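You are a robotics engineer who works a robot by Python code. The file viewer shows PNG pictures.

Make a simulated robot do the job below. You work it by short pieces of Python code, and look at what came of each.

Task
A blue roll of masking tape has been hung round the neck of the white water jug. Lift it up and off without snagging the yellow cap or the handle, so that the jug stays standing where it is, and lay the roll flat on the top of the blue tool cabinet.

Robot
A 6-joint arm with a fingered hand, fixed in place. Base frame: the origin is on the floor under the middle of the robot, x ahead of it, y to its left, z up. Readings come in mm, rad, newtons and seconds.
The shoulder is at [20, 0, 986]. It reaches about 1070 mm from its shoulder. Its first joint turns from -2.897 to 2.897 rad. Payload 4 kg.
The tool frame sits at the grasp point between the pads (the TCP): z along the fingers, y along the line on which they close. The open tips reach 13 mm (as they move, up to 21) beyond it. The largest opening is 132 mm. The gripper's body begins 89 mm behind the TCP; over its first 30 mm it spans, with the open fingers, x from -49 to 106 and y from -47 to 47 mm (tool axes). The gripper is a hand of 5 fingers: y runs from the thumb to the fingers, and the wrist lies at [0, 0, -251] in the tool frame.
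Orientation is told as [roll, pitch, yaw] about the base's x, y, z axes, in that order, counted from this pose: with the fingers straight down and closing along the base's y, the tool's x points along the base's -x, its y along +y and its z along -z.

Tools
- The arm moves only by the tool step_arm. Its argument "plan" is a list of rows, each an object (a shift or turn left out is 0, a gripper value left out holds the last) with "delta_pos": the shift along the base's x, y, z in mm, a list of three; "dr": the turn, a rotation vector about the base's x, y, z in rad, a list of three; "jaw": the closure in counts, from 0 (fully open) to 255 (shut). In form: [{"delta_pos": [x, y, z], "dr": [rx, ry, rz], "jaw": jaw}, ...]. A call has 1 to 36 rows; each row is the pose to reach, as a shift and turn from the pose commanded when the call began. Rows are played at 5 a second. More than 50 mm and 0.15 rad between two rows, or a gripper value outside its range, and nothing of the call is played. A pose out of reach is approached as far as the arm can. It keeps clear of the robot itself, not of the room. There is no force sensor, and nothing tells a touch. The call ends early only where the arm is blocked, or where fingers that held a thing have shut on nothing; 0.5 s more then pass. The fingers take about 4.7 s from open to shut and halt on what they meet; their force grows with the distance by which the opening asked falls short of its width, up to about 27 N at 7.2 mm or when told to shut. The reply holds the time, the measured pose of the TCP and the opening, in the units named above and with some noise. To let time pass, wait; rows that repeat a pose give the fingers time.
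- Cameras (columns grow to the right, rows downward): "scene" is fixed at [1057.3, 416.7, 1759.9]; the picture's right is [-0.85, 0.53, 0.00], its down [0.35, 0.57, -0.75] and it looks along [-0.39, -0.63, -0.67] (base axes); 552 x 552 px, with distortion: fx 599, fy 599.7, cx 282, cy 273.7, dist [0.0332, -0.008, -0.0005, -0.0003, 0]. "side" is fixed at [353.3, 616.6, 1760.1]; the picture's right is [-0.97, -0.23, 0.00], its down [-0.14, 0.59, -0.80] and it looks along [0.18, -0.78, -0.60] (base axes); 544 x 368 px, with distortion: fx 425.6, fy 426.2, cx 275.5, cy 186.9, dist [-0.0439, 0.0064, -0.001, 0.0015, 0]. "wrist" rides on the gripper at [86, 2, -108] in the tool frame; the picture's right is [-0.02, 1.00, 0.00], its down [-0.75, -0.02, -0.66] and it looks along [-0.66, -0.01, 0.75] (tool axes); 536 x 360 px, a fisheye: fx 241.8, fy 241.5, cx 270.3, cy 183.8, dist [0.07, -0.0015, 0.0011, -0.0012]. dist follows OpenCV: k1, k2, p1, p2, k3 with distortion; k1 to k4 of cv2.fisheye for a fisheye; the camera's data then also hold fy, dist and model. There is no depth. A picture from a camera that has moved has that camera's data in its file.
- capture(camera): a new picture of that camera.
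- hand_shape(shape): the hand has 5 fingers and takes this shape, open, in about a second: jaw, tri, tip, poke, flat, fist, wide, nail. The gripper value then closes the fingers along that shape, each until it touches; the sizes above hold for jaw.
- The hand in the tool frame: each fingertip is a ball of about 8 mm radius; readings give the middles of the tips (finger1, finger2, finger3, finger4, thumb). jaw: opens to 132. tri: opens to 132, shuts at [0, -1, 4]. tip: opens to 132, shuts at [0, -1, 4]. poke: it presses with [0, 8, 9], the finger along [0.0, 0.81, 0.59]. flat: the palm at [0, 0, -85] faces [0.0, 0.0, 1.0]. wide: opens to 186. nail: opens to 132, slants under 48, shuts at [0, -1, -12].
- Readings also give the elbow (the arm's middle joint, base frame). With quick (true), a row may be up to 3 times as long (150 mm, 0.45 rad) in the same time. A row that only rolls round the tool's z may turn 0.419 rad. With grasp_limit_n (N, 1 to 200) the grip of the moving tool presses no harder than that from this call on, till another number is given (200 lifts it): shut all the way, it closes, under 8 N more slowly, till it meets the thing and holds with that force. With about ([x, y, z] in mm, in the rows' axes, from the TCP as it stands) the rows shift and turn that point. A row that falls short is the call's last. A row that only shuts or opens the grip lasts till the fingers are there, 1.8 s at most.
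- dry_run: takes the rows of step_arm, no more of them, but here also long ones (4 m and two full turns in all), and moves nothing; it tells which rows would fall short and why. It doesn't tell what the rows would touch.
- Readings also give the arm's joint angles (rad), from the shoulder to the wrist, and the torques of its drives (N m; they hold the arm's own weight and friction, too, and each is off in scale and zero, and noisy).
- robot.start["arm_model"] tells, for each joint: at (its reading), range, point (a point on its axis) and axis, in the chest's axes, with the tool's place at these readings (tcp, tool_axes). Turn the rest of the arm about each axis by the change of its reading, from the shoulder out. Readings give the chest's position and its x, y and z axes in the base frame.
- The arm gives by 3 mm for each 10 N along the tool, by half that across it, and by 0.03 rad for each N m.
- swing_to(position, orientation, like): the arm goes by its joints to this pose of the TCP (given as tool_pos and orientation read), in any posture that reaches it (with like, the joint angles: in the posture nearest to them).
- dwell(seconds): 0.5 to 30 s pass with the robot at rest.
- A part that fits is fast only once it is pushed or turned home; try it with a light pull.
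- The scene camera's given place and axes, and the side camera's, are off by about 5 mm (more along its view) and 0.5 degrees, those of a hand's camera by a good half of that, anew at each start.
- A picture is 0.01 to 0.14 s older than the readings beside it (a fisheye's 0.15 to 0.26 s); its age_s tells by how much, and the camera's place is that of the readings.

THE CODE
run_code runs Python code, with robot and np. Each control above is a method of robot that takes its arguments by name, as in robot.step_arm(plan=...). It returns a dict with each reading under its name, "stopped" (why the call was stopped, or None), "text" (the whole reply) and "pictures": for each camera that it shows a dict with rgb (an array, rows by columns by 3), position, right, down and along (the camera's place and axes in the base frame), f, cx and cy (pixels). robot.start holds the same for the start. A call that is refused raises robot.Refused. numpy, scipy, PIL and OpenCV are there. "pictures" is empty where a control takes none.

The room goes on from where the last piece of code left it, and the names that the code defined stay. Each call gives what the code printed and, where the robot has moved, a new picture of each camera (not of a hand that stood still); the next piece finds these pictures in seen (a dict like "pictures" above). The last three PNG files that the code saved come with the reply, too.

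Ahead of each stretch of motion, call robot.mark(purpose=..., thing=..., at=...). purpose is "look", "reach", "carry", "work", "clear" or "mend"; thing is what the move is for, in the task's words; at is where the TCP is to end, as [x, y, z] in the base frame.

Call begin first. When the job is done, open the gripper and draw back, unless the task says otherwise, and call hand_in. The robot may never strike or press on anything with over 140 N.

Request:
begin()

```text
The code runs in /workdir/runs/start0.
time: 0.0
tool_pos: [418.5, -197.7, 1217.0]
orientation: [0.001, 0.001, 0.0]
width: 131.9
shape: jaw
fingertips: [[35.4, 73.8, 4.8], [13.0, 73.7, 6.0], [-12.1, 74.3, 4.3], [-34.7, 74.4, 4.8], [-0.6, -75.9, 2.6]]
joint angles: [0.463, 0.103, 0.0, 1.484, -0.007, 1.555, -2.026]
joint torques: [1.35, -13.0, 0.34, -9.61, -0.07, 0.02, 0.06]
elbow: [97.6, -38.9, 1436.0]
chest position: [0.5, -1.2, 985.4]
chest axes: [[1.0, 0.0, 0.0], [0.0, 1.0, 0.0], [0.0, 0.0, 1.0]]
at 0 s; pictures: scene, wrist, side
```

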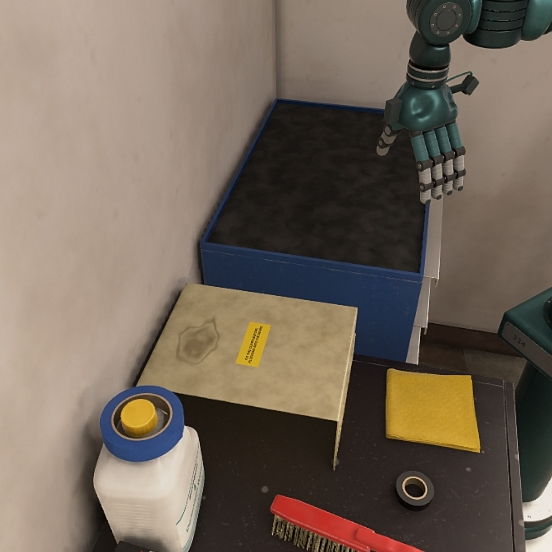

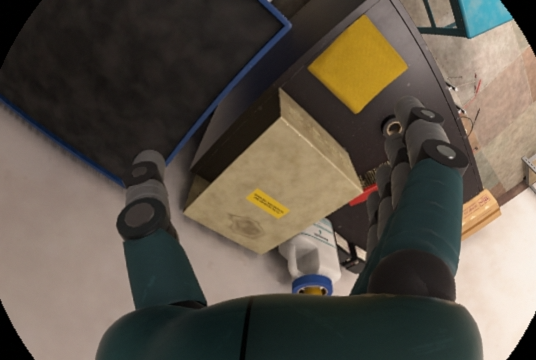

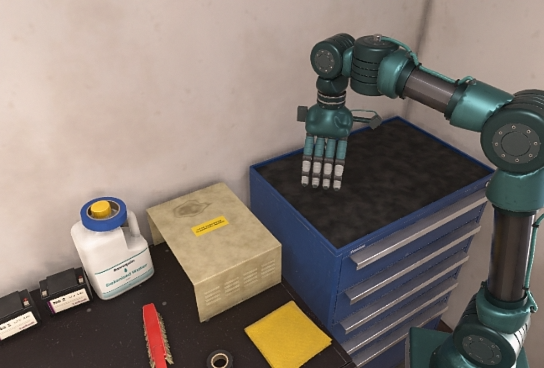

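```python
import cv2, json
from PIL import Image
S=robot.start
print(S.keys())
for k,p in S['pictures'].items():
    print(k,{a:(b if a!='rgb' else b.shape) for a,b in p.items()})
print(S['arm_model'])
def crop(p,box,s,name):
    im=Image.fromarray(p['rgb'] if isinstance(p,dict) else p).crop(box)
    im=im.resize((im.width*s,im.height*s),Image.BICUBIC); im.save(name); return im
crop(S['pictures']['scene'],(80,370,220,552),6,'a.png')
crop(S['pictures']['side'],(55,180,175,310),8,'b.png')
crop(S['pictures']['wrist'],(260,200,380,310),8,'c.png')
```

```text
dict_keys(['stopped', 'text', 'time', 'tool_pos', 'orientation', 'width', 'shape', 'fingertips', 'joint angles', 'joint torques', 'elbow', 'chest position', 'chest axes', 'pictures', 'arm_model'])
scene {'position': array([1057.3,  416.7, 1759.9]), 'right': array([-0.8489,  0.5285,  0.    ]), 'down': array([ 0.3525,  0.5662, -0.7451]), 'along': array([-0.3938, -0.6326, -0.6669]), 'f': 599.0, 'cx': 282.0, 'cy': 273.7, 'fy': 599.7, 'dist': array([ 0.0332, -0.008 , -0.0005, -0.0003,  0.    ]), 'model': 'radial', 'age_s': 0.111, 'rgb': (552, 552, 3)}
wrist {'position': array([ 332.7, -197.7, 1325.3]), 'right': array([ 2.040e-02,  9.998e-01, -6.000e-04]), 'down': array([ 0.7534, -0.0151,  0.6574]), 'along': array([ 0.6572, -0.0139, -0.7536]), 'f': 241.8, 'cx': 270.3, 'cy': 183.8, 'fy': 241.5, 'dist': array([ 0.07  , -0.0015,  0.0011, -0.0012]), 'model': 'fisheye', 'age_s': 0.221, 'rgb': (360, 536, 3)}
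side {'position': array([ 353.3,  616.6, 1760.1]), 'right': array([-0.9742, -0.2258,  0.    ]), 'down': array([-0.1363,  0.5882, -0.7972]), 'along': array([ 0.18  , -0.7766, -0.6038]), 'f': 425.6, 'cx': 275.5, 'cy': 186.9, 'fy': 426.2, 'dist': array([-0.0439,  0.0064, -0.001 ,  0.0015,  0.    ]), 'model': 'radial', 'age_s': 0.122, 'rgb': (368, 544, 3)}
{'at': [0.46251, 0.10315, 0.0, 1.48405, -0.00716, 1.55439, -2.02615], 'range': [[-2.86234, 2.86234], [-1.46608, 2.05949], [0.0, 0.0], [0.03491, 2.56563], [-1.46608, 1.46608], [-2.00713, 2.00713], [-3.00197, 3.00197]], 'point': [[20.0, 0.0, -176.1], [20.0, 0.0, 0.0], [32.6, -6.3, 135.7], [97.8, -38.8, 448.1], [342.9, -161.0, 484.0], [418.4, -198.0, 482.6], [418.4, -198.0, 412.6]], 'axis': [[0.0, 0.0, -1.0], [0.4462, 0.8949, 0.0], [0.0, 0.0, 0.0], [0.4462, 0.8949, 0.0], [-0.0147, 0.0073, -0.9999], [0.4398, 0.8981, 0.0001], [0.0, 0.0001, -1.0]], 'slides': [False, False, False, False, False, False, False], 'tcp': [418.4, -197.9, 231.3], 'tool_axes': [[-1.0, -0.0001, 0.0], [-0.0001, 1.0, 0.0001], [0.0, 0.0001, -1.0]]}
at 0 s; pictures: a.png, b.png, c.png
```

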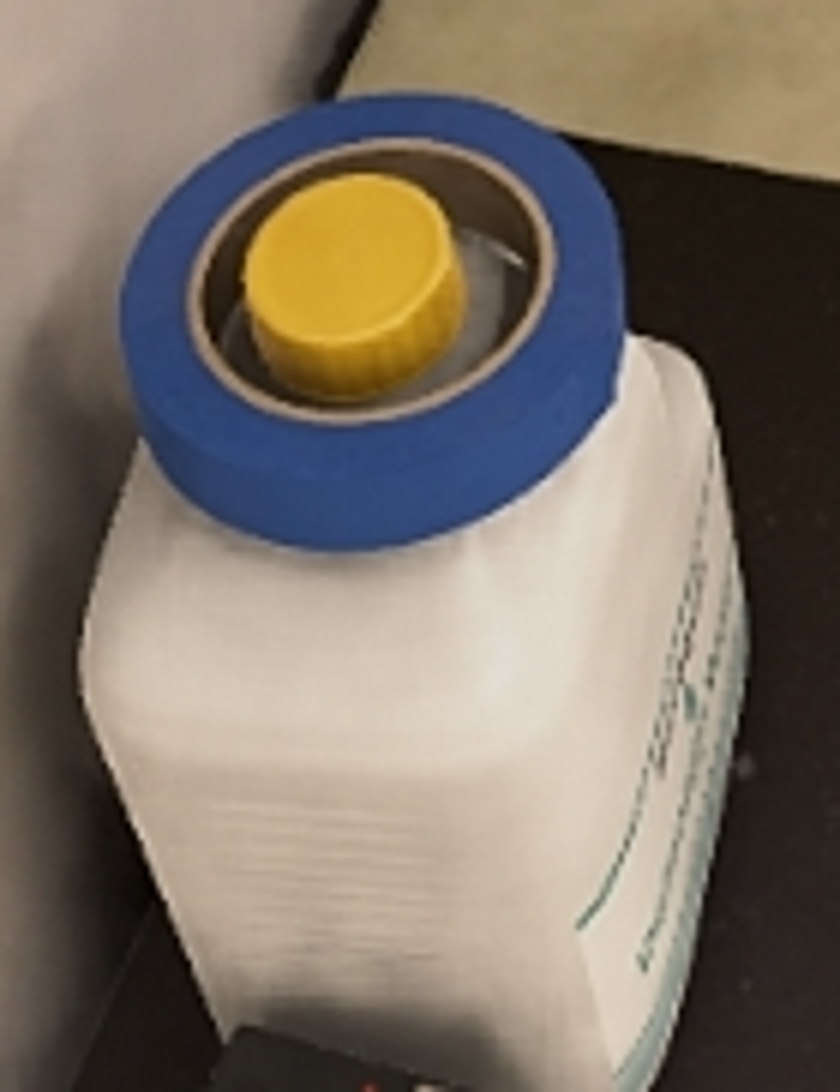

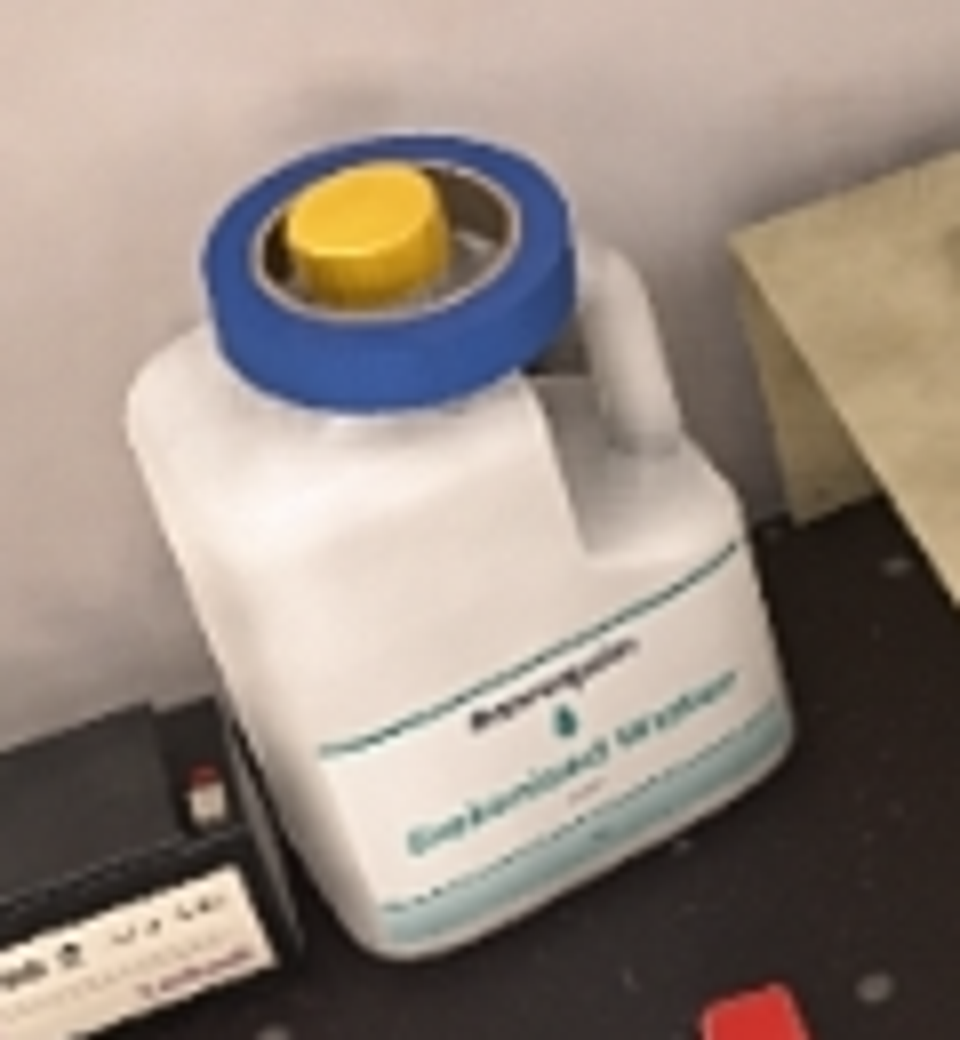

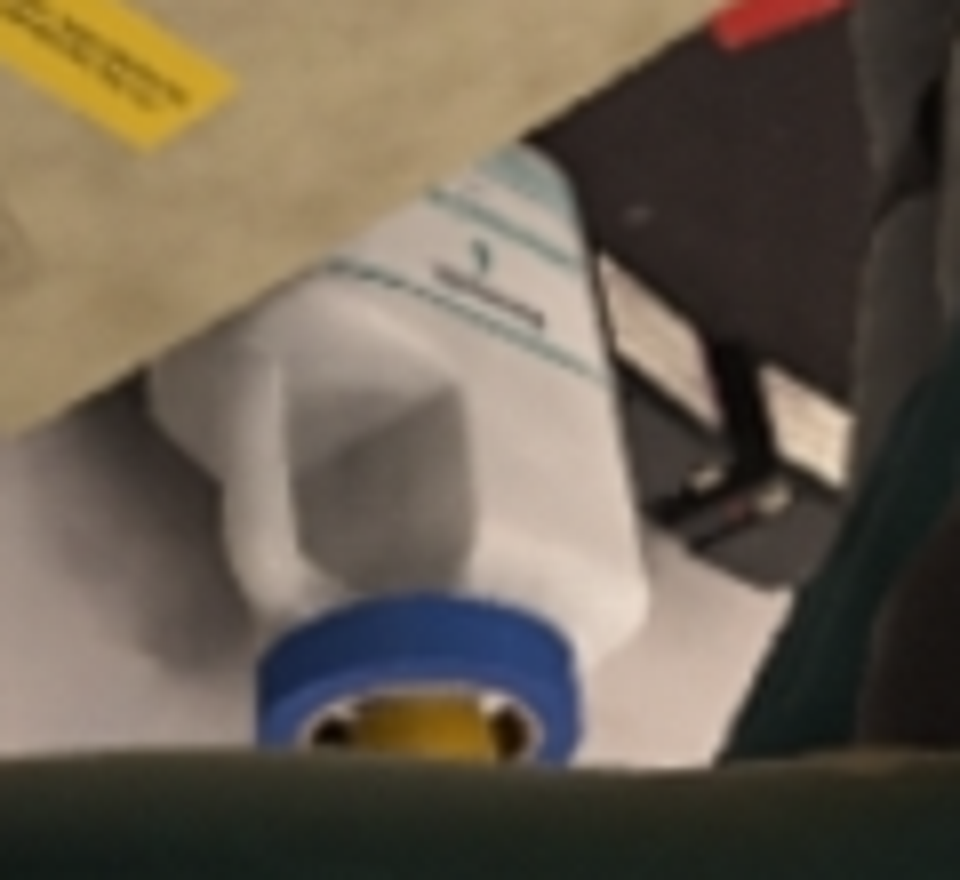

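```python
from scipy.optimize import least_squares
from scipy.spatial.transform import Rotation as Rot
def camR(c):
    M=np.array([c['right'],c['down'],c['along']],float)
    u,s,vt=np.linalg.svd(M); return u@vt
def Kof(c): return np.array([[c['f'],0,c['cx']],[0,c['fy'],c['cy']],[0,0,1.]])
def proj(c,P):
    P=np.atleast_2d(np.array(P,float)); X=(P-c['position'])@camR(c).T
    if c['model']=='fisheye':
        r=np.hypot(X[:,0],X[:,1]); th=np.arctan2(r,X[:,2]); k=c['dist']
        td=th*(1+k[0]*th**2+k[1]*th**4+k[2]*th**6+k[3]*th**8)
        return np.c_[c['f']*td*X[:,0]/np.maximum(r,1e-9)+c['cx'],c['fy']*td*X[:,1]/np.maximum(r,1e-9)+c['cy']]
    return cv2.projectPoints(X.reshape(-1,1,3),np.zeros(3),np.zeros(3),Kof(c),np.array(c['dist'],float))[0].reshape(-1,2)
def ray(c,uv):
    uv=np.array(uv,float).reshape(-1,1,2)
    if c['model']=='fisheye': n=cv2.fisheye.undistortPoints(uv,Kof(c),np.array(c['dist'],float))
    else: n=cv2.undistortPoints(uv,Kof(c),np.array(c['dist'],float))
    d=np.c_[n.reshape(-1,2),np.ones(len(n))]@camR(c)
    return d/np.linalg.norm(d,axis=1,keepdims=True)
def tri(obs):
    A=np.zeros((3,3));b=np.zeros(3)
    for c,uv in obs:
        d=ray(c,uv)[0];M=np.eye(3)-np.outer(d,d);A+=M;b+=M@c['position']
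    P=np.linalg.solve(A,b)
    return P.round(1),[ (proj(c,P)[0]-uv).round(1) for c,uv in obs]
def onz(c,uv,z):
    d=ray(c,uv); return (c['position']+d*((z-c['position'][2])/d[:,2:3])).round(1)
sc,sd,wr=[dict(S['pictures'][k]) for k in('scene','side','wrist')]
def avg(cam,n=6):
    L=[robot.capture(camera=cam)['pictures'][cam] for i in range(n)]
    c=dict(L[-1]); c['rgb']=np.mean([l['rgb'].astype(float) for l in L],0).round().astype(np.uint8)
    for k in('position','right','down','along'): c[k]=np.mean([l[k] for l in L],0)
    return c
sc=avg('scene',4);sd=avg('side',4)
def u(box,s,x,y): return np.array([box[0]+(x+.5)/s-.5,box[1]+(y+.5)/s-.5])
print('cap',tri([(sc,u((80,370),6,348,256)),(sd,u((55,180),8,362,210))]))
print('ring',tri([(sc,u((80,370),6,372,280)),(sd,u((55,180),8,386,241))]))
crop(sc,(180,80,460,320),4,'a.png')
crop(sd,(235,100,515,300),4,'b.png')
crop(wr,(0,0,536,360),2,'c.png')
```

```text
cap (array([ 970.7,  -86.8, 1081. ]), [array([0.7, 3.6]), array([ 0.9, -1.8])])
ring (array([ 966.7,  -88.1, 1067.6]), [array([0.7, 3.4]), array([ 0.8, -1.7])])
at 0 s; pictures: a.png, b.png, c.png
```

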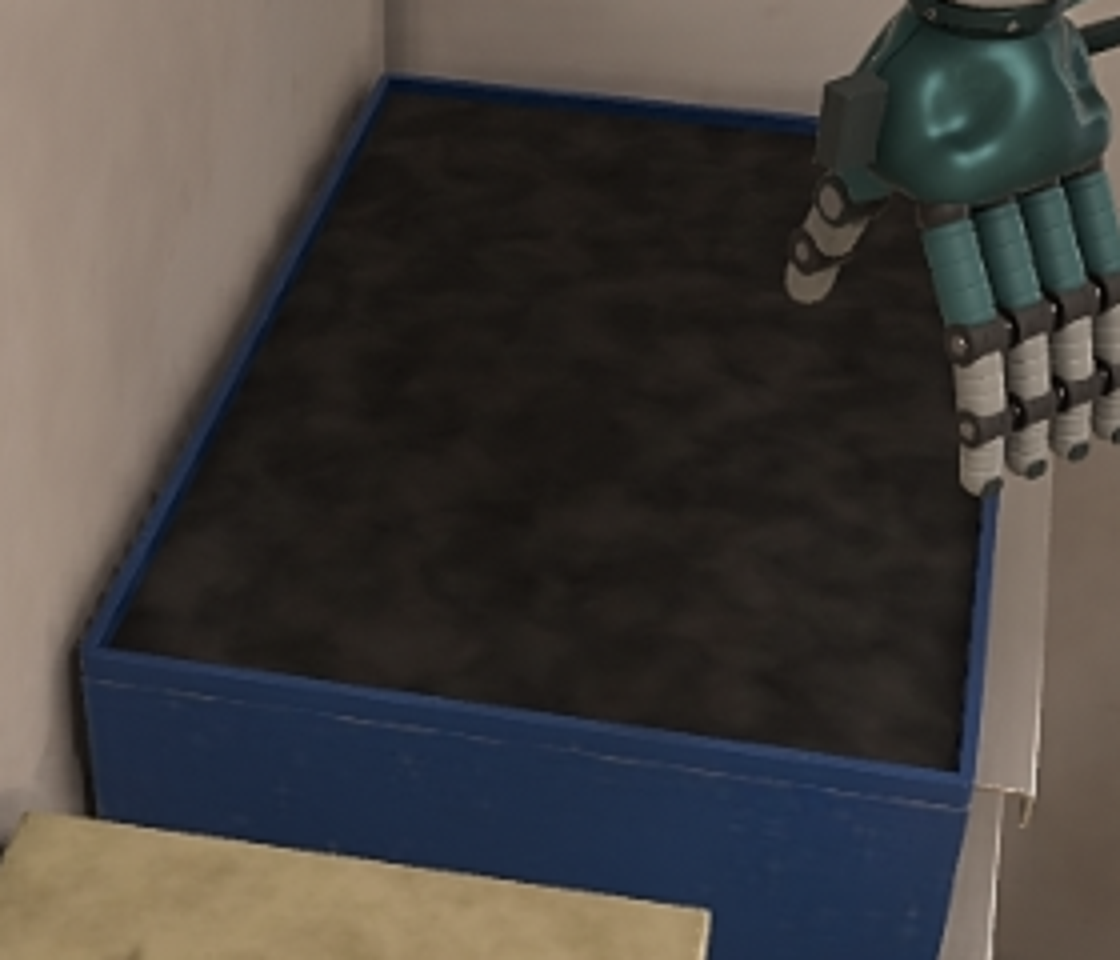

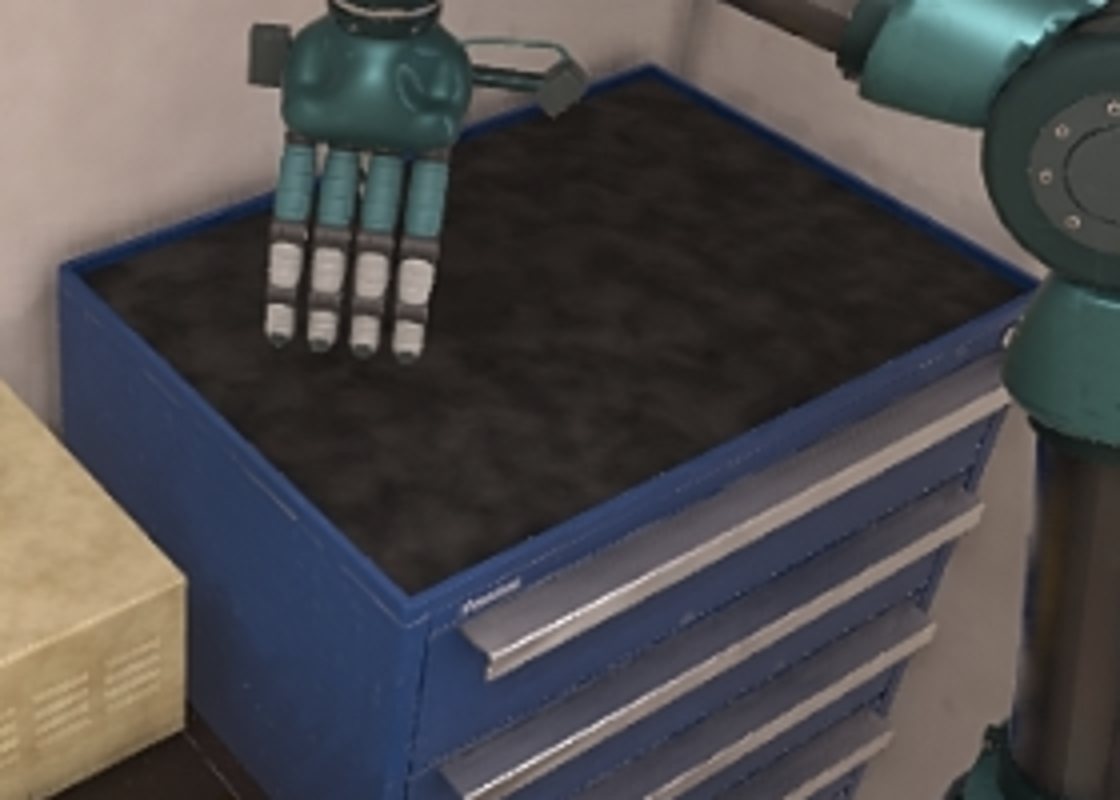

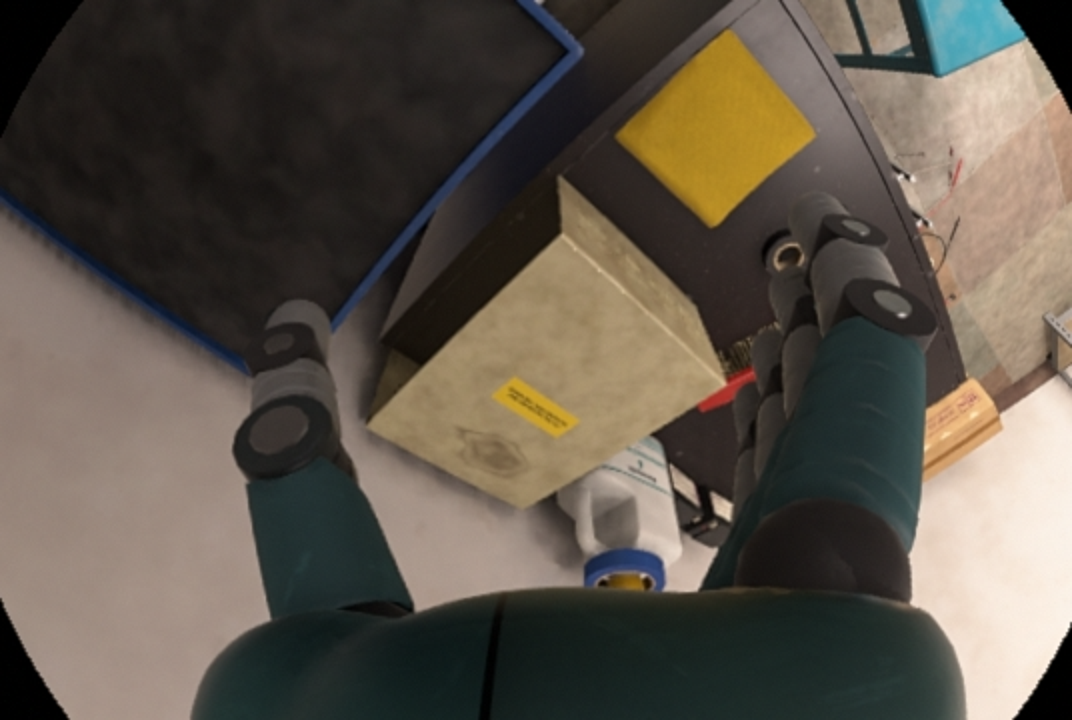

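```python
wr=avg('wrist',6)
print({k:wr[k] for k in('position','right','down','along')})
crop(sc,(130,260,500,552),3,'a.png')
crop(sd,(125,170,345,368),5,'b.png')
crop(wr,(170,0,430,270),4,'c.png')
```

```text
{'position': array([ 332.7, -197.7, 1325.3]), 'right': array([ 2.040e-02,  9.998e-01, -6.000e-04]), 'down': array([ 0.7534, -0.0151,  0.6574]), 'along': array([ 0.6572, -0.0139, -0.7536])}
at 0 s; pictures: a.png, b.png, c.png
```

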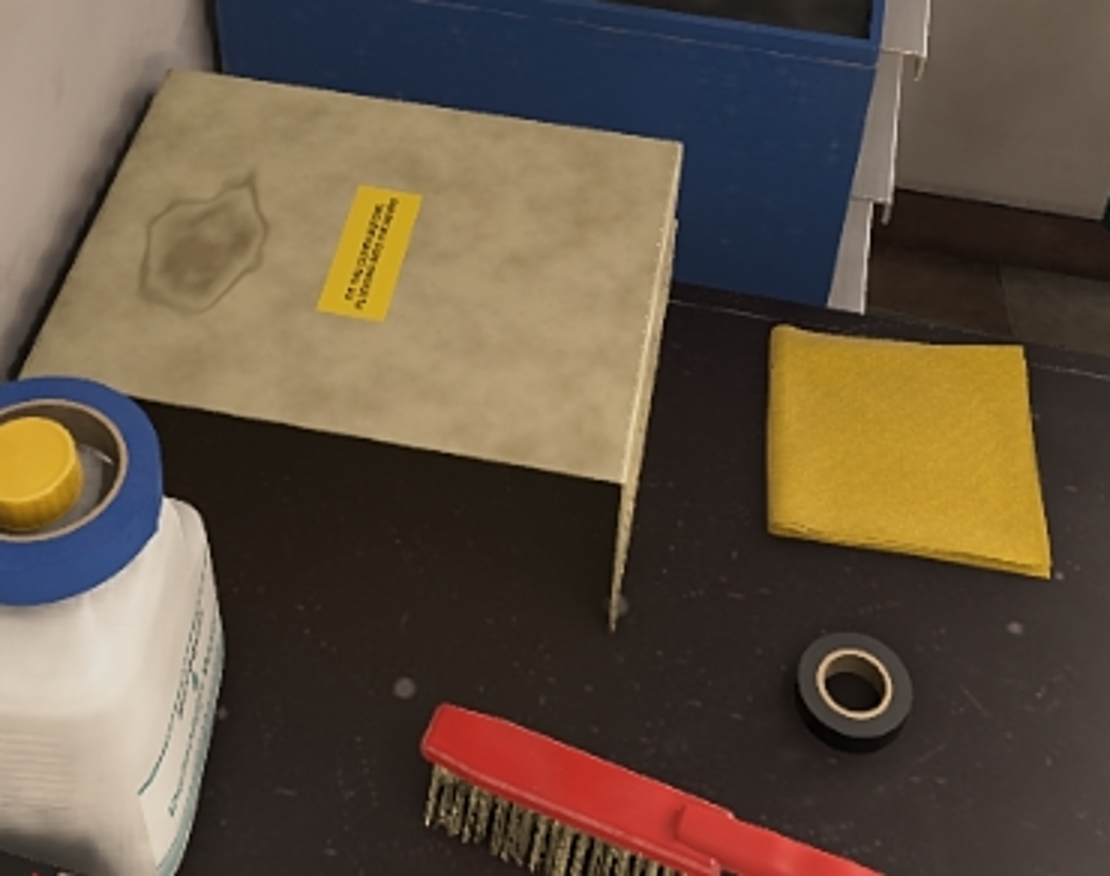

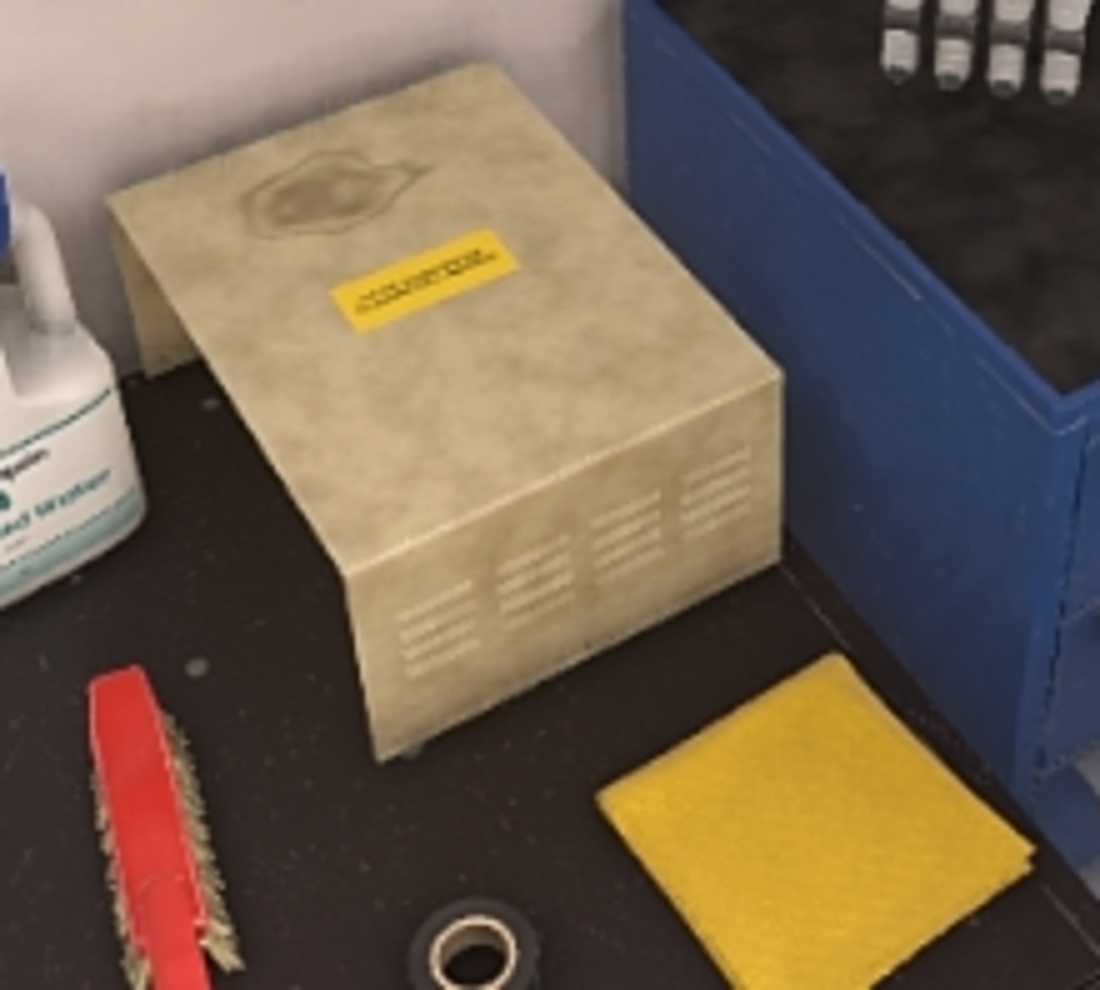

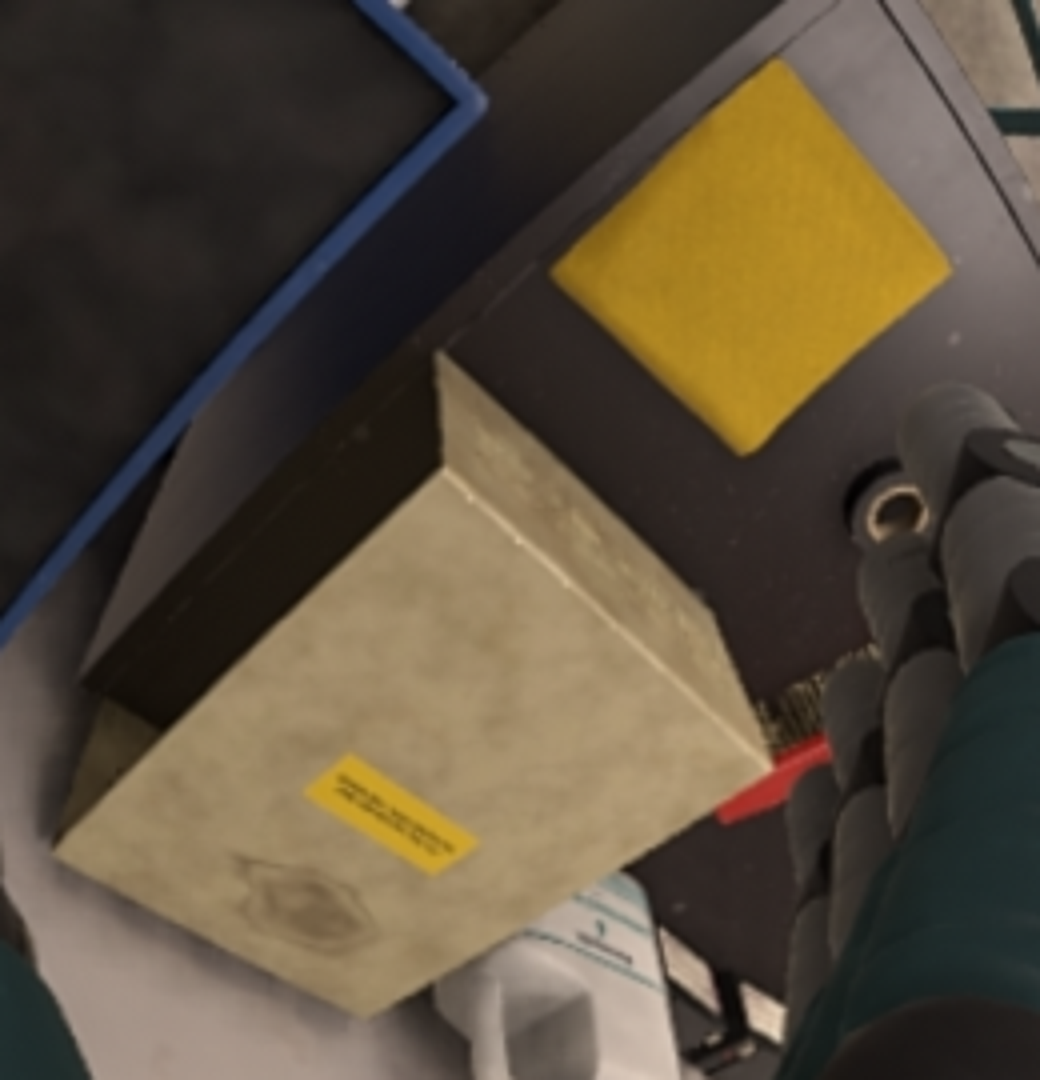

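```python
A=lambda x,y:u((130,260),3,x,y); B=lambda x,y:u((125,170),5,x,y); C=lambda x,y:u((170,0),4,x,y)
A2=lambda x,y:u((180,80),4,x,y); B2=lambda x,y:u((235,100),4,x,y)
pts={
'lab1':{'sc':A(360,185),'sd':B(490,228),'wr':C(304,792)},
'lab2':{'sc':A(421,194),'sd':B(521,267),'wr':C(350,753)},
'lab3':{'sc':A(383,321),'sd':B(359,333),'wr':C(480,841)},
'lab4':{'sc':A(317,310),'sd':B(331,290),'wr':C(437,876)},
'cov1':{'sc':A(170,69),'sd':B(490,60),'wr':C(53,853)},
'cov2':{'sc':A(682,142),'sd':B(782,371),'wr':C(445,467)},
'cov3':{'sc':A(624,484),'sd':B(344,573),'wr':C(773,767)},
'cov4':{'sd':B(106,198),'wr':C(367,1020)},
'cov2b':{'sd':B(781,560),'wr':C(438,349)},
'cov3b':{'sc':A(612,631),'sd':B(379,763)},
'cloth1':{'sc':A(774,324),'sd':B(839,651),'wr':C(551,272)},
'cloth2':{'sc':A(1023,345),'sd':B(1036,848),'wr':C(781,57)},
'btape':{'sc':A(854,683),'sd':B(473,957),'wr':C(897,514)},
'cabFL':{'sc':A2(973,783),'sd':B2(412,612),'wr':C(487,101)},
'cabBL':{'sc':A2(83,650),'sd':B2(60,267)},
'cabBR':{'sc':A2(386,73),'sd':B2(650,63)},
'cap':{'sc':u((80,370),6,348,256),'sd':u((55,180),8,362,210)},
'ring':{'sc':u((80,370),6,372,280),'sd':u((55,180),8,386,241)},
'spot':{'sc':A(405,687),'sd':B(196,667)},
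}
cams0={'sc':sc,'sd':sd,'wr':wr}
def adj(c,v):
    c=dict(c);R=Rot.from_rotvec(v[3:6]).as_matrix()
    c['position']=c['position']+v[:3]
    for k in('right','down','along'):c[k]=R@c[k]
    return c
names=list(pts)
X0=np.array([tri([(cams0[k],uv) for k,uv in pts[n].items()])[0] for n in names])
tcp0=np.array([418.5,-197.8,1217.0]);R0=np.diag([-1.,1,-1])
ft=[tcp0+R0@np.array(f) for f in [[35,74,5],[12,74,5],[-12,74,5],[-35,74,5],[0,-76,3]]]
known=[('sd',ft[0],B2(408,346)),('sd',ft[1],B2(364,341)),('sd',ft[2],B2(321,336)),('sd',ft[3],B2(279,331)),('sc',ft[3],A2(980,478)),('sc',ft[2],A2(1027,459)),('sc',ft[1],A2(1071,442)),('sc',ft[4],A2(806,284))]
def res(x):
    cs={k:adj(cams0[k],x[6*i:6*i+6]) for i,k in enumerate(cams0)}
    X=x[18:].reshape(-1,3);r=[]
    for n,P in zip(names,X):
        for k,uv in pts[n].items(): r+=list((proj(cs[k],P)[0]-uv)/.4)
    for k,P,uv in known: r+=list((proj(cs[k],P)[0]-uv)/1.0)
    for i,s in enumerate([1,1,.55]): r+=list(x[6*i:6*i+3]/(4*s))+list(x[6*i+3:6*i+6]/(.007*s))
    return np.array(r)
o=least_squares(res,np.r_[np.zeros(18),X0.ravel()],x_scale='jac',loss='soft_l1')
print(o.x[:18].reshape(3,6).round(4)); print(res(o.x).round(1))
off={k:o.x[6*i:6*i+6] for i,k in enumerate(cams0)}
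cs={k:adj(cams0[k],off[k]) for k in cams0}
PX=dict(zip(names,o.x[18:].reshape(-1,3)))
for n in names: print(n,PX[n].round(1))
```

```text
[[ 1.8325e+00 -4.4560e-01 -1.6340e+00  4.4000e-03 -1.6000e-03 -4.4000e-03]
 [-8.0820e-01 -5.1470e-01  2.3660e-01 -2.2000e-03  5.2000e-03 -4.5000e-03]
 [ 2.1918e+00 -5.4370e-01  1.0894e+00 -1.0000e-03 -4.9000e-03  1.8000e-03]]
[ 0.1 -0.1 -0.1  0.3 -0.1  0.1  0.2  0.5  0.4 -0.3 -0.2  0.3 -0.7 -0.1
  0.7  0.   0.9 -0.1  0.1 -0.4 -0.9  0.7 -0.2 -0.1 -0.   0.   0.1  0.
  0.   0.1 -0.3 -0.1  0.9  0.5  0.1  0.3  0.1 -0.4 -0.2  1.6 -0.4  0.4
 -0.2 -0.7  0.3 -0.7  0.3  0.2 -0.   0.3  0.   0.2  0.1 -0.2  0.  -0.1
  0.1  0.2 -0.1  0.2  0.8 -0.2 -0.5  0.1 -0.6  0.1 -0.4  0.   0.3 -0.
  0.5 -0.1  0.1  0.6 -0.9 -1.9  0.1 -0.6  0.1  0.3  0.1 -0.5 -0.  -0.2
 -0.1  0.2  0.   0.2  0.1 -0.3 -0.  -0.  -0.   0.1 -0.  -0.  -0.   0.1
 -0.2  0.2  0.1 -0.  -0.2 -0.3 -0.2 -0.5  0.2  0.1 -0.6  0.4 -0.4  0.
  0.6 -0.5  0.5 -0.1 -0.4  0.6 -0.2 -0.6 -0.2 -0.1  0.1 -0.3  0.7 -0.6
  1.  -0.2  0.5 -0.2 -1.3  0.5]
lab1 [ 703.8 -259.6  952.3]
lab2 [ 676. -233.  952.]
lab3 [ 745.6 -161.3  951.4]
lab4 [ 773.8 -186.9  953.4]
cov1 [ 756.8 -418.8  950.2]
cov2 [ 513.6 -184.2  952.2]
cov3 [ 6.924e+02 -4.000e-01  9.506e+02]
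cov4 [ 934.8 -235.3  951.6]
cov2b [ 512.4 -182.9  801.5]
cov3b [6.902e+02 4.000e-01 8.020e+02]
cloth1 [ 467.  -123.1  806. ]
cloth2 [346.7 -16.3 817.8]
btape [601.4 104.8 819.6]
cabFL [ 364.1 -171.   970.2]
cabBL [ 686.8 -493.3  971.5]
cabBR [ 213.6 -959.   978. ]
cap [ 969.3  -94.1 1071.1]
ring [ 965.3  -95.3 1057.4]
spot [810.1 -33.6 803. ]
at 0 s; pictures: none, as the robot has not moved
```

```python
groups=[['lab1','lab2','lab3','lab4','cov1','cov2','cov3','cov4'],['cov2b','cov3b','spot'],['cabFL','cabBL','cabBR']]
def res2(x):
    X=x[18:].reshape(-1,3);r=list(res(x))
    for g in groups:
        z=np.array([X[names.index(n),2] for n in g]); r+=list((z-z.mean())/.3)
    return np.array(r)
o=least_squares(res2,o.x,x_scale='jac',loss='soft_l1')
np.set_printoptions(suppress=True,linewidth=160)
print(o.x[:18].reshape(3,6).round(4))
off={k:o.x[6*i:6*i+6] for i,k in enumerate(cams0)}
cs={k:adj(cams0[k],off[k]) for k in cams0}
PX=dict(zip(names,o.x[18:].reshape(-1,3)))
for n in names: print(n,PX[n].round(1))
# room corner: vertical line
def vert(c1,uv1,c2,uv2):
    d1=ray(c1,uv1)[0,:2];d2=ray(c2,uv2)[0,:2]
    t=np.linalg.solve(np.c_[d1,-d2],(c2['position']-c1['position'])[:2]);return c1['position'][:2]+t[0]*d1
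cor=vert(cs['sc'],A2(385,20),cs['sd'],B2(690,30));print('corner',cor)
e=PX['cabBL']-PX['cabBR'];e[2]=0;e/=np.linalg.norm(e);nw=np.array([e[1],-e[0],0]);print(e,nw)
print('wall',cor@nw[:2],[ (n,round(PX[n]@nw,1),round(PX[n]@e,1)) for n in names])
# blue outline of the roll
from scipy.ndimage import map_coordinates, gaussian_filter
def basis(n):
    n=n/np.linalg.norm(n);a=np.cross([0,1,0],n);a/=np.linalg.norm(a);return a,np.cross(n,a),n
def circ(Cn,n,r,N=120):
    a,b,n=basis(np.array(n,float));t=np.linspace(0,2*np.pi,N,endpoint=False)
    return Cn+r*(np.outer(np.cos(t),a)+np.outer(np.sin(t),b))
def blue_edges(c,cen,rmax,angs):
    im=c['rgb'].astype(float);bl=im[...,2]-im[...,0]
    inner=[];outer=[]
    for t in angs:
        r=np.arange(3,rmax,.1);xy=cen+np.outer(r,[np.cos(t),np.sin(t)])
        v=map_coordinates(bl,[xy[:,1],xy[:,0]],order=1)
        if v.max()<35: continue
        idx=np.where(v>30)[0];i0,i1=idx[0],idx[-1]
        hi=v[max(i1-25,i0):i1+1].max();lo=v[min(i1+25,len(v)-1)];th=(hi+lo)/2
        j=np.where(v>th)[0][-1];outer.append(xy[j])
        hi=v[i0:i0+25].max();lo=v[max(i0-20,0):i0+1].min();th=(hi+lo)/2
        j=i0
        while v[j]<th:j+=1
        while j>0 and v[j]>th:j-=1
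        inner.append(xy[j])
    return np.array(inner),np.array(outer)
E={}
E['sc']=blue_edges(sc,pts['ring']['sc'],55,np.linspace(0,2*np.pi,60,endpoint=False))
E['sd']=blue_edges(sd,pts['ring']['sd'],35,np.linspace(0,2*np.pi,60,endpoint=False))
E['wr']=blue_edges(wr,u((260,200),8,420,735),28,np.linspace(np.pi,2*np.pi,25))
def sdist(poly,P):
    h=cv2.convexHull(poly.astype(np.float32),returnPoints=False).ravel();Q=poly[h]
    d=np.roll(Q,-1,0)-Q;L=np.linalg.norm(d,axis=1);ok=L>1e-6;Q=Q[ok];d=d[ok]/L[ok,None]
    nn=np.c_[d[:,1],-d[:,0]];nn*=np.sign(((Q-Q.mean(0))*nn).sum(1))[:,None]
    return ((P[:,None,:]-Q[None])*nn[None]).sum(2).max(1)
def rres(x,views):
    Cn=x[:3];n=np.array([x[3],x[4],1]);n/=np.linalg.norm(n);Ro,Ri,h=x[5:8];r=[]
    for c,(inn,out) in views:
        if len(inn): r+=list(sdist(proj(c,circ(Cn,n,Ri)),inn))
        r+=list(sdist(proj(c,np.r_[circ(Cn,n,Ro),circ(Cn-h*n,n,Ro)]),out))
    return np.array(r)
views=[(cs[k],E[k]) for k in E]
f=least_squares(rres,np.r_[PX['ring'],0,0,55,40,30],args=(views,),loss='soft_l1',f_scale=.3,x_scale=[1,1,1,.02,.02,1,1,1])
print(f.x.round(3),np.std(f.fun))
RX=f.x.copy()
def overlay(c,box,s,name,curves=(),dots=()):
    im=np.array(Image.fromarray(c['rgb']).crop(box).resize(((box[2]-box[0])*s,(box[3]-box[1])*s),Image.BICUBIC))
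    T=lambda q:((q-np.array(box[:2])+.5)*s-.5)
    for cu in curves: cv2.polylines(im,[T(proj(c,cu)).round().astype(np.int32)],True,(0,255,0),1,cv2.LINE_AA)
    for d in dots:
        for q in T(np.array(d)): cv2.circle(im,tuple(int(round(v)) for v in q),2,(255,0,0),-1)
    Image.fromarray(im).save(name)
def ringcurves(x):
    n=np.array([x[3],x[4],1]);n/=np.linalg.norm(n)
    return [circ(x[:3],n,x[5]),circ(x[:3],n,x[6]),circ(x[:3]-n*x[7],n,x[5])]
overlay(cs['sc'],(80,370,220,500),7,'a.png',ringcurves(RX),E['sc'])
overlay(cs['sd'],(55,180,155,280),9,'b.png',ringcurves(RX),E['sd'])
overlay(cs['wr'],(270,220,360,310),9,'c.png',ringcurves(RX),E['wr'])
```

```text
[[ 0.0371 -0.9009  0.0888  0.0059 -0.0034 -0.0033]
 [ 0.3115 -0.4964  1.1735 -0.0012  0.0054 -0.0059]
 [ 2.2686 -0.6914  0.9433 -0.0003 -0.0047  0.0019]]
lab1 [ 703.9 -259.7  951.5]
lab2 [ 676.1 -232.9  951.5]
lab3 [ 745.6 -161.1  951.4]
lab4 [ 773.7 -187.5  951.6]
cov1 [ 756.7 -417.9  951.3]
cov2 [ 513.7 -184.2  951.5]
cov3 [692.4  -0.1 951.4]
cov4 [ 934.5 -235.2  951.5]
cov2b [ 512.2 -182.5  801.9]
cov3b [690.3   0.8 801.9]
cloth1 [ 467.1 -122.9  805.4]
cloth2 [346.7 -16.  817.3]
btape [601.4 105.1 819.5]
cabFL [ 364.2 -170.9  970.2]
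cabBL [ 686.8 -494.1  970.2]
cabBR [ 209.5 -969.1  970.3]
cap [ 969.1  -94.  1071.2]
ring [ 965.2  -95.3 1057.5]
spot [810.1 -33.6 801.9]
corner [  173.43454323 -1027.15016226]
[0.70875783 0.70545187 0.        ] [ 0.70545187 -0.70875783  0.        ]
wall 850.3504387311415 [('lab1', np.float64(680.6), np.float64(315.7)), ('lab2', np.float64(642.0), np.float64(314.8)), ('lab3', np.float64(640.2), np.float64(414.9)), ('lab4', np.float64(678.7), np.float64(416.1)), ('cov1', np.float64(830.0), np.float64(241.6)), ('cov2', np.float64(492.9), np.float64(234.1)), ('cov3', np.float64(488.5), np.float64(490.7)), ('cov4', np.float64(825.9), np.float64(496.4)), ('cov2b', np.float64(490.6), np.float64(234.3)), ('cov3b', np.float64(486.4), np.float64(489.9)), ('cloth1', np.float64(416.6), np.float64(244.4)), ('cloth2', np.float64(255.9), np.float64(234.4)), ('btape', np.float64(349.8), np.float64(500.4)), ('cabFL', np.float64(378.0), np.float64(137.6)), ('cabBL', np.float64(834.7), np.float64(138.2)), ('cabBR', np.float64(834.7), np.float64(-535.2)), ('cap', np.float64(750.3), np.float64(620.5)), ('ring', np.float64(748.4), np.float64(616.9)), ('spot', np.float64(595.3), np.float64(550.5))]
[ 964.71   -95.606 1058.543   -0.08    -0.053   55.627   41.547   24.824] 0.2520514480150914
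at 0 s; pictures: a.png, b.png, c.png
```

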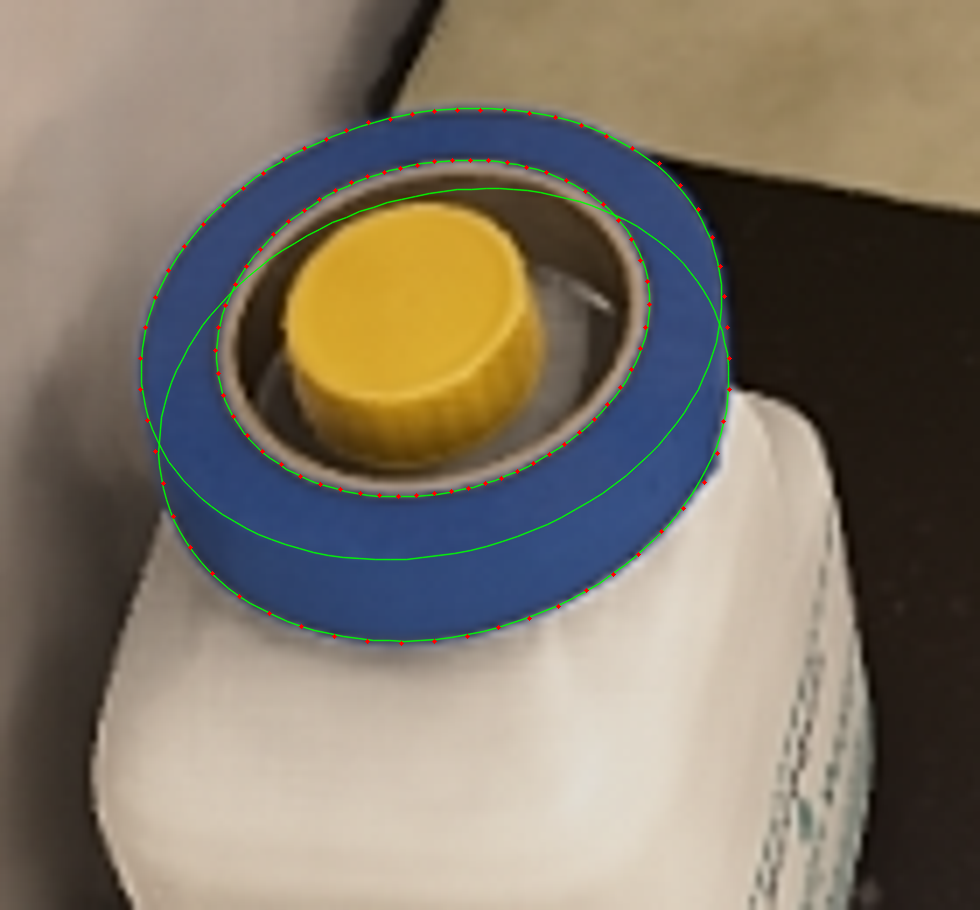

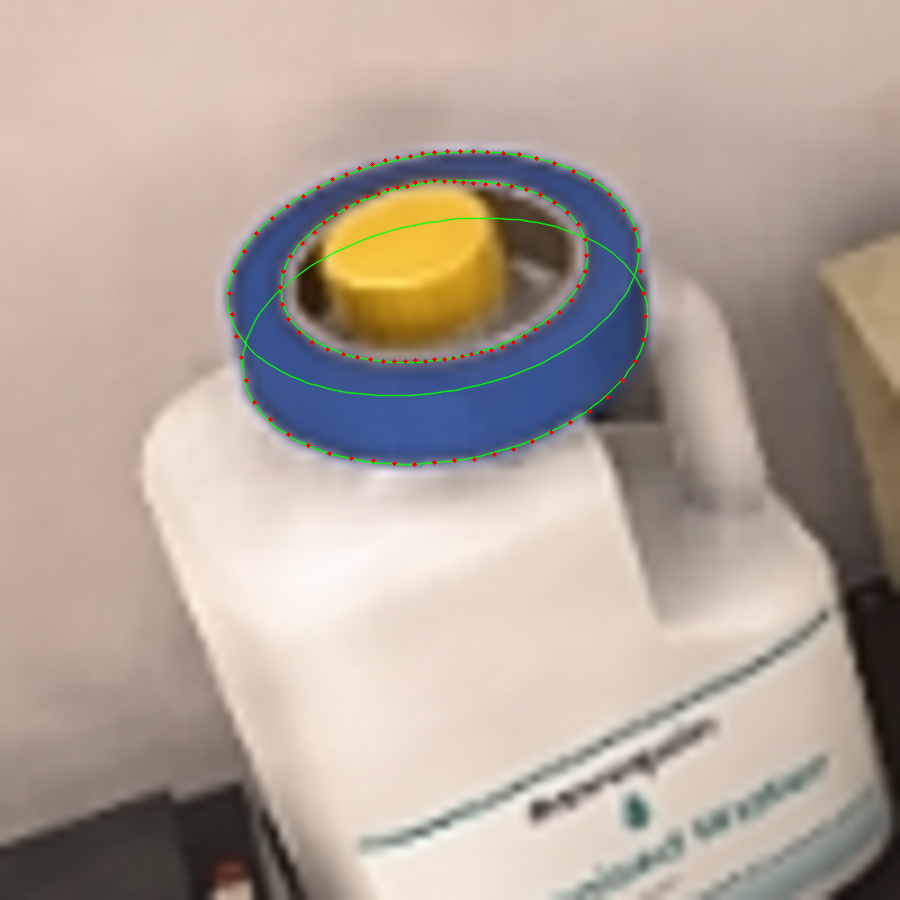

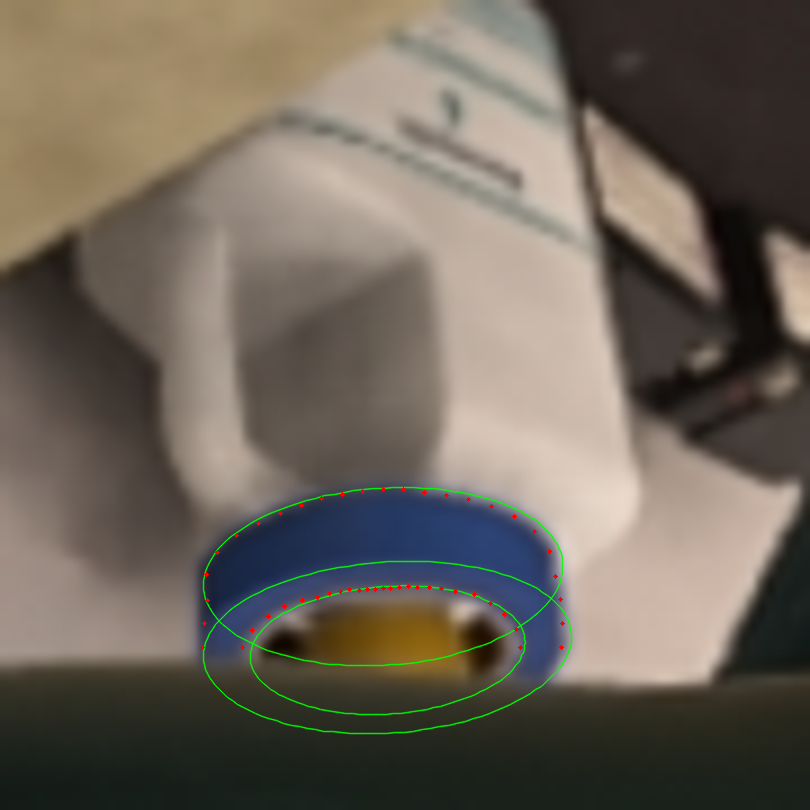

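```python
AM=S['arm_model'];chest=np.array([0,0,985.7])
def fk(q):
    R=np.eye(3);t=np.zeros(3);P=[]
    for i in range(7):
        p=np.array(AM['point'][i]);P.append(R@p+t+chest)
        a=np.array(AM['axis'][i],float)
        if not a.any():continue
        Ri=Rot.from_rotvec(a/np.linalg.norm(a)*(q[i]-AM['at'][i])).as_matrix()
        t=t+R@(p-Ri@p);R=R@Ri
    return R@np.array(AM['tcp'])+t+chest,R@np.array(AM['tool_axes']).T,np.array(P)
def ik(p,R,q0):
    idx=[0,1,3,4,5,6];lo=np.array(AM['range'])[idx,0];hi=np.array(AM['range'])[idx,1]
    def full(x):q=np.zeros(7);q[idx]=x;return q
    def r(x):
        a,b,_=fk(full(x));return np.r_[a-p,300*Rot.from_matrix(b@R.T).as_rotvec()]
    s=least_squares(r,np.clip(np.array(q0)[idx],lo+1e-4,hi-1e-4),bounds=(lo,hi));return full(s.x),np.linalg.norm(s.fun)
def toolR(n,az,rel,roll=0):
    n=np.array(n,float);n/=np.linalg.norm(n)
    f=np.array([np.cos(az),np.sin(az),0]);f-=n*(f@n);f/=np.linalg.norm(f)
    y=np.cross(n,f);z=f*np.cos(rel)-n*np.sin(rel)
    return Rot.from_rotvec(f*roll).as_matrix()@np.c_[np.cross(y,z),y,z]
nr=np.array([RX[3],RX[4],1]);nr/=np.linalg.norm(nr);Cm=RX[:3]-nr*RX[7]/2;print(Cm)
for rel in (42,45,47,48,49,50):
  for az in (-10,-6,-2):
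    R=toolR(nr,np.radians(az),np.radians(rel));p=Cm-R@np.array([0,-1,4])
    q,er=ik(p,R,[.1,1,.5,0,.8,-1.57]);print(rel,az,q.round(2),round(er,1))
# handle & shoulder
a_=lambda x,y:u((80,370),7,x,y);b_=lambda x,y:u((55,180),9,x,y);c_=lambda x,y:u((270,220),9,x,y)
print('handle knee',tri([(cs['sd'],b_(690,320)),(cs['wr'],c_(205,470))]))
print('handle foot',tri([(cs['sd'],b_(725,490)),(cs['wr'],c_(195,240))]))
print('notch top',tri([(cs['sd'],b_(605,450)),(cs['wr'],c_(445,410))]))
print('notch foot',tri([(cs['sd'],b_(660,622)),(cs['wr'],c_(428,252))]))
# mat orthoviews
def ortho(c,z,nr_=(370,845),er_=(-545,145),st=1):
    N,E_=np.meshgrid(np.arange(*nr_,st),np.arange(*er_,st));P=N[...,None]*nw+E_[...,None]*e+np.array([0,0,z])
    q=proj(c,P.reshape(-1,3)).reshape(N.shape+(2,)).astype(np.float32)
    return cv2.remap(c['rgb'],q[...,0],q[...,1],cv2.INTER_CUBIC)
ims=[np.clip(ortho(cs[k],962).astype(float)*3,0,255).astype(np.uint8) for k in cs]
Image.fromarray(np.hstack(ims)).save('a.png')
crop(np.clip(sc['rgb']*1.8,0,255).astype(np.uint8),(255,90,325,130),14,'b.png')
crop(np.clip(sd['rgb']*1.8,0,255).astype(np.uint8),(243,140,313,190),14,'c.png')
```

```text
[ 965.69254735  -94.95371761 1046.18775171]
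Traceback (most recent call last):
  File "code6", line 27, in <module>
    q,er=ik(p,R,[.1,1,.5,0,.8,-1.57]);print(rel,az,q.round(2),round(er,1))
         ~~^^^^^^^^^^^^^^^^^^^^^^^^^^
  File "code6", line 17, in ik
    s=least_squares(r,np.clip(np.array(q0)[idx],lo+1e-4,hi-1e-4),bounds=(lo,hi));return full(s.x),np.linalg.norm(s.fun)
                              ~~~~~~~~~~~~^^^^^
IndexError: index 6 is out of bounds for axis 0 with size 6
at 0 s; pictures: none, as the robot has not moved
```

```python
for rel in (42,45,47,48,49,50):
  for az in (-10,-6,-2):
    R=toolR(nr,np.radians(az),np.radians(rel));p=Cm-R@np.array([0,-1,4])
    q,er=ik(p,R,[.1,1,0,.5,0,.8,-1.57]);print(rel,az,q.round(2),round(er,1))
a_=lambda x,y:u((80,370),7,x,y);b_=lambda x,y:u((55,180),9,x,y);c_=lambda x,y:u((270,220),9,x,y)
print('handle knee',tri([(cs['sd'],b_(690,320)),(cs['wr'],c_(205,470))]))
print('handle foot',tri([(cs['sd'],b_(725,490)),(cs['wr'],c_(195,240))]))
print('notch top',tri([(cs['sd'],b_(605,450)),(cs['wr'],c_(445,410))]))
print('notch foot',tri([(cs['sd'],b_(660,622)),(cs['wr'],c_(428,252))]))
def ortho(c,z,nr_=(370,845),er_=(-545,145),st=1):
    N,E_=np.meshgrid(np.arange(*nr_,st),np.arange(*er_,st));P=N[...,None]*nw+E_[...,None]*e+np.array([0,0,z])
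    q=proj(c,P.reshape(-1,3)).reshape(N.shape+(2,)).astype(np.float32)
    return cv2.remap(c['rgb'],q[...,0],q[...,1],cv2.INTER_CUBIC)
ims=[np.clip(ortho(cs[k],962).astype(float)*3,0,255).astype(np.uint8) for k in cs]
Image.fromarray(np.hstack(ims)).save('a.png')
crop(np.clip(sc['rgb']*1.8,0,255).astype(np.uint8),(255,90,325,130),14,'b.png')
crop(np.clip(sd['rgb']*1.8,0,255).astype(np.uint8),(243,140,313,190),14,'c.png')
```

```text
42 -10 [ 0.09  0.94  0.    0.8   0.03  0.5  -1.48] 0.0
42 -6 [ 0.12  0.94  0.    0.81 -0.05  0.49 -1.51] 0.0
42 -2 [ 0.14  0.94  0.    0.8  -0.14  0.49 -1.53] 0.0
45 -10 [ 0.09  0.97  0.    0.7   0.02  0.62 -1.48] 0.0
45 -6 [ 0.12  0.97  0.    0.71 -0.06  0.61 -1.5 ] 0.0
45 -2 [ 0.14  0.97  0.    0.7  -0.14  0.61 -1.52] 0.0
47 -10 [ 0.09  1.    0.    0.62  0.02  0.7  -1.48] 0.0
47 -6 [ 0.12  1.    0.    0.62 -0.07  0.69 -1.49] 0.0
47 -2 [ 0.14  1.01  0.    0.61 -0.15  0.7  -1.5 ] 0.0
48 -10 [ 0.09  1.02  0.    0.57  0.02  0.75 -1.48] 0.0
48 -6 [ 0.12  1.02  0.    0.57 -0.07  0.74 -1.49] 0.0
48 -2 [ 0.14  1.03  0.    0.56 -0.16  0.74 -1.5 ] 0.0
49 -10 [ 0.1   1.04  0.    0.51  0.01  0.8  -1.48] 0.0
49 -6 [ 0.12  1.04  0.    0.52 -0.08  0.79 -1.48] 0.0
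49 -2 [ 0.15  1.05  0.    0.5  -0.17  0.8  -1.49] 0.0
50 -10 [ 0.1   1.07  0.    0.44  0.01  0.86 -1.48] 0.0
50 -6 [ 0.12  1.07  0.    0.44 -0.08  0.85 -1.48] 0.0
50 -2 [ 0.15  1.08  0.    0.42 -0.18  0.86 -1.47] 0.0
handle knee (array([ 925.1, -148.1, 1009.1]), [array([-0.7, -1.8]), array([ 0.8, -1.7])])
handle foot (array([ 928.7, -149.2,  929.5]), [array([0.1, 0.3]), array([-0.1,  0.3])])
notch top (array([ 912.9,  -80.7, 1007.6]), [array([0.7, 1.5]), array([-0.6,  1.4])])
notch foot (array([909.4, -77.3, 948. ]), [array([-0.1, -0.1]), array([ 0.1, -0.1])])
at 0 s; pictures: a.png, b.png, c.png
```

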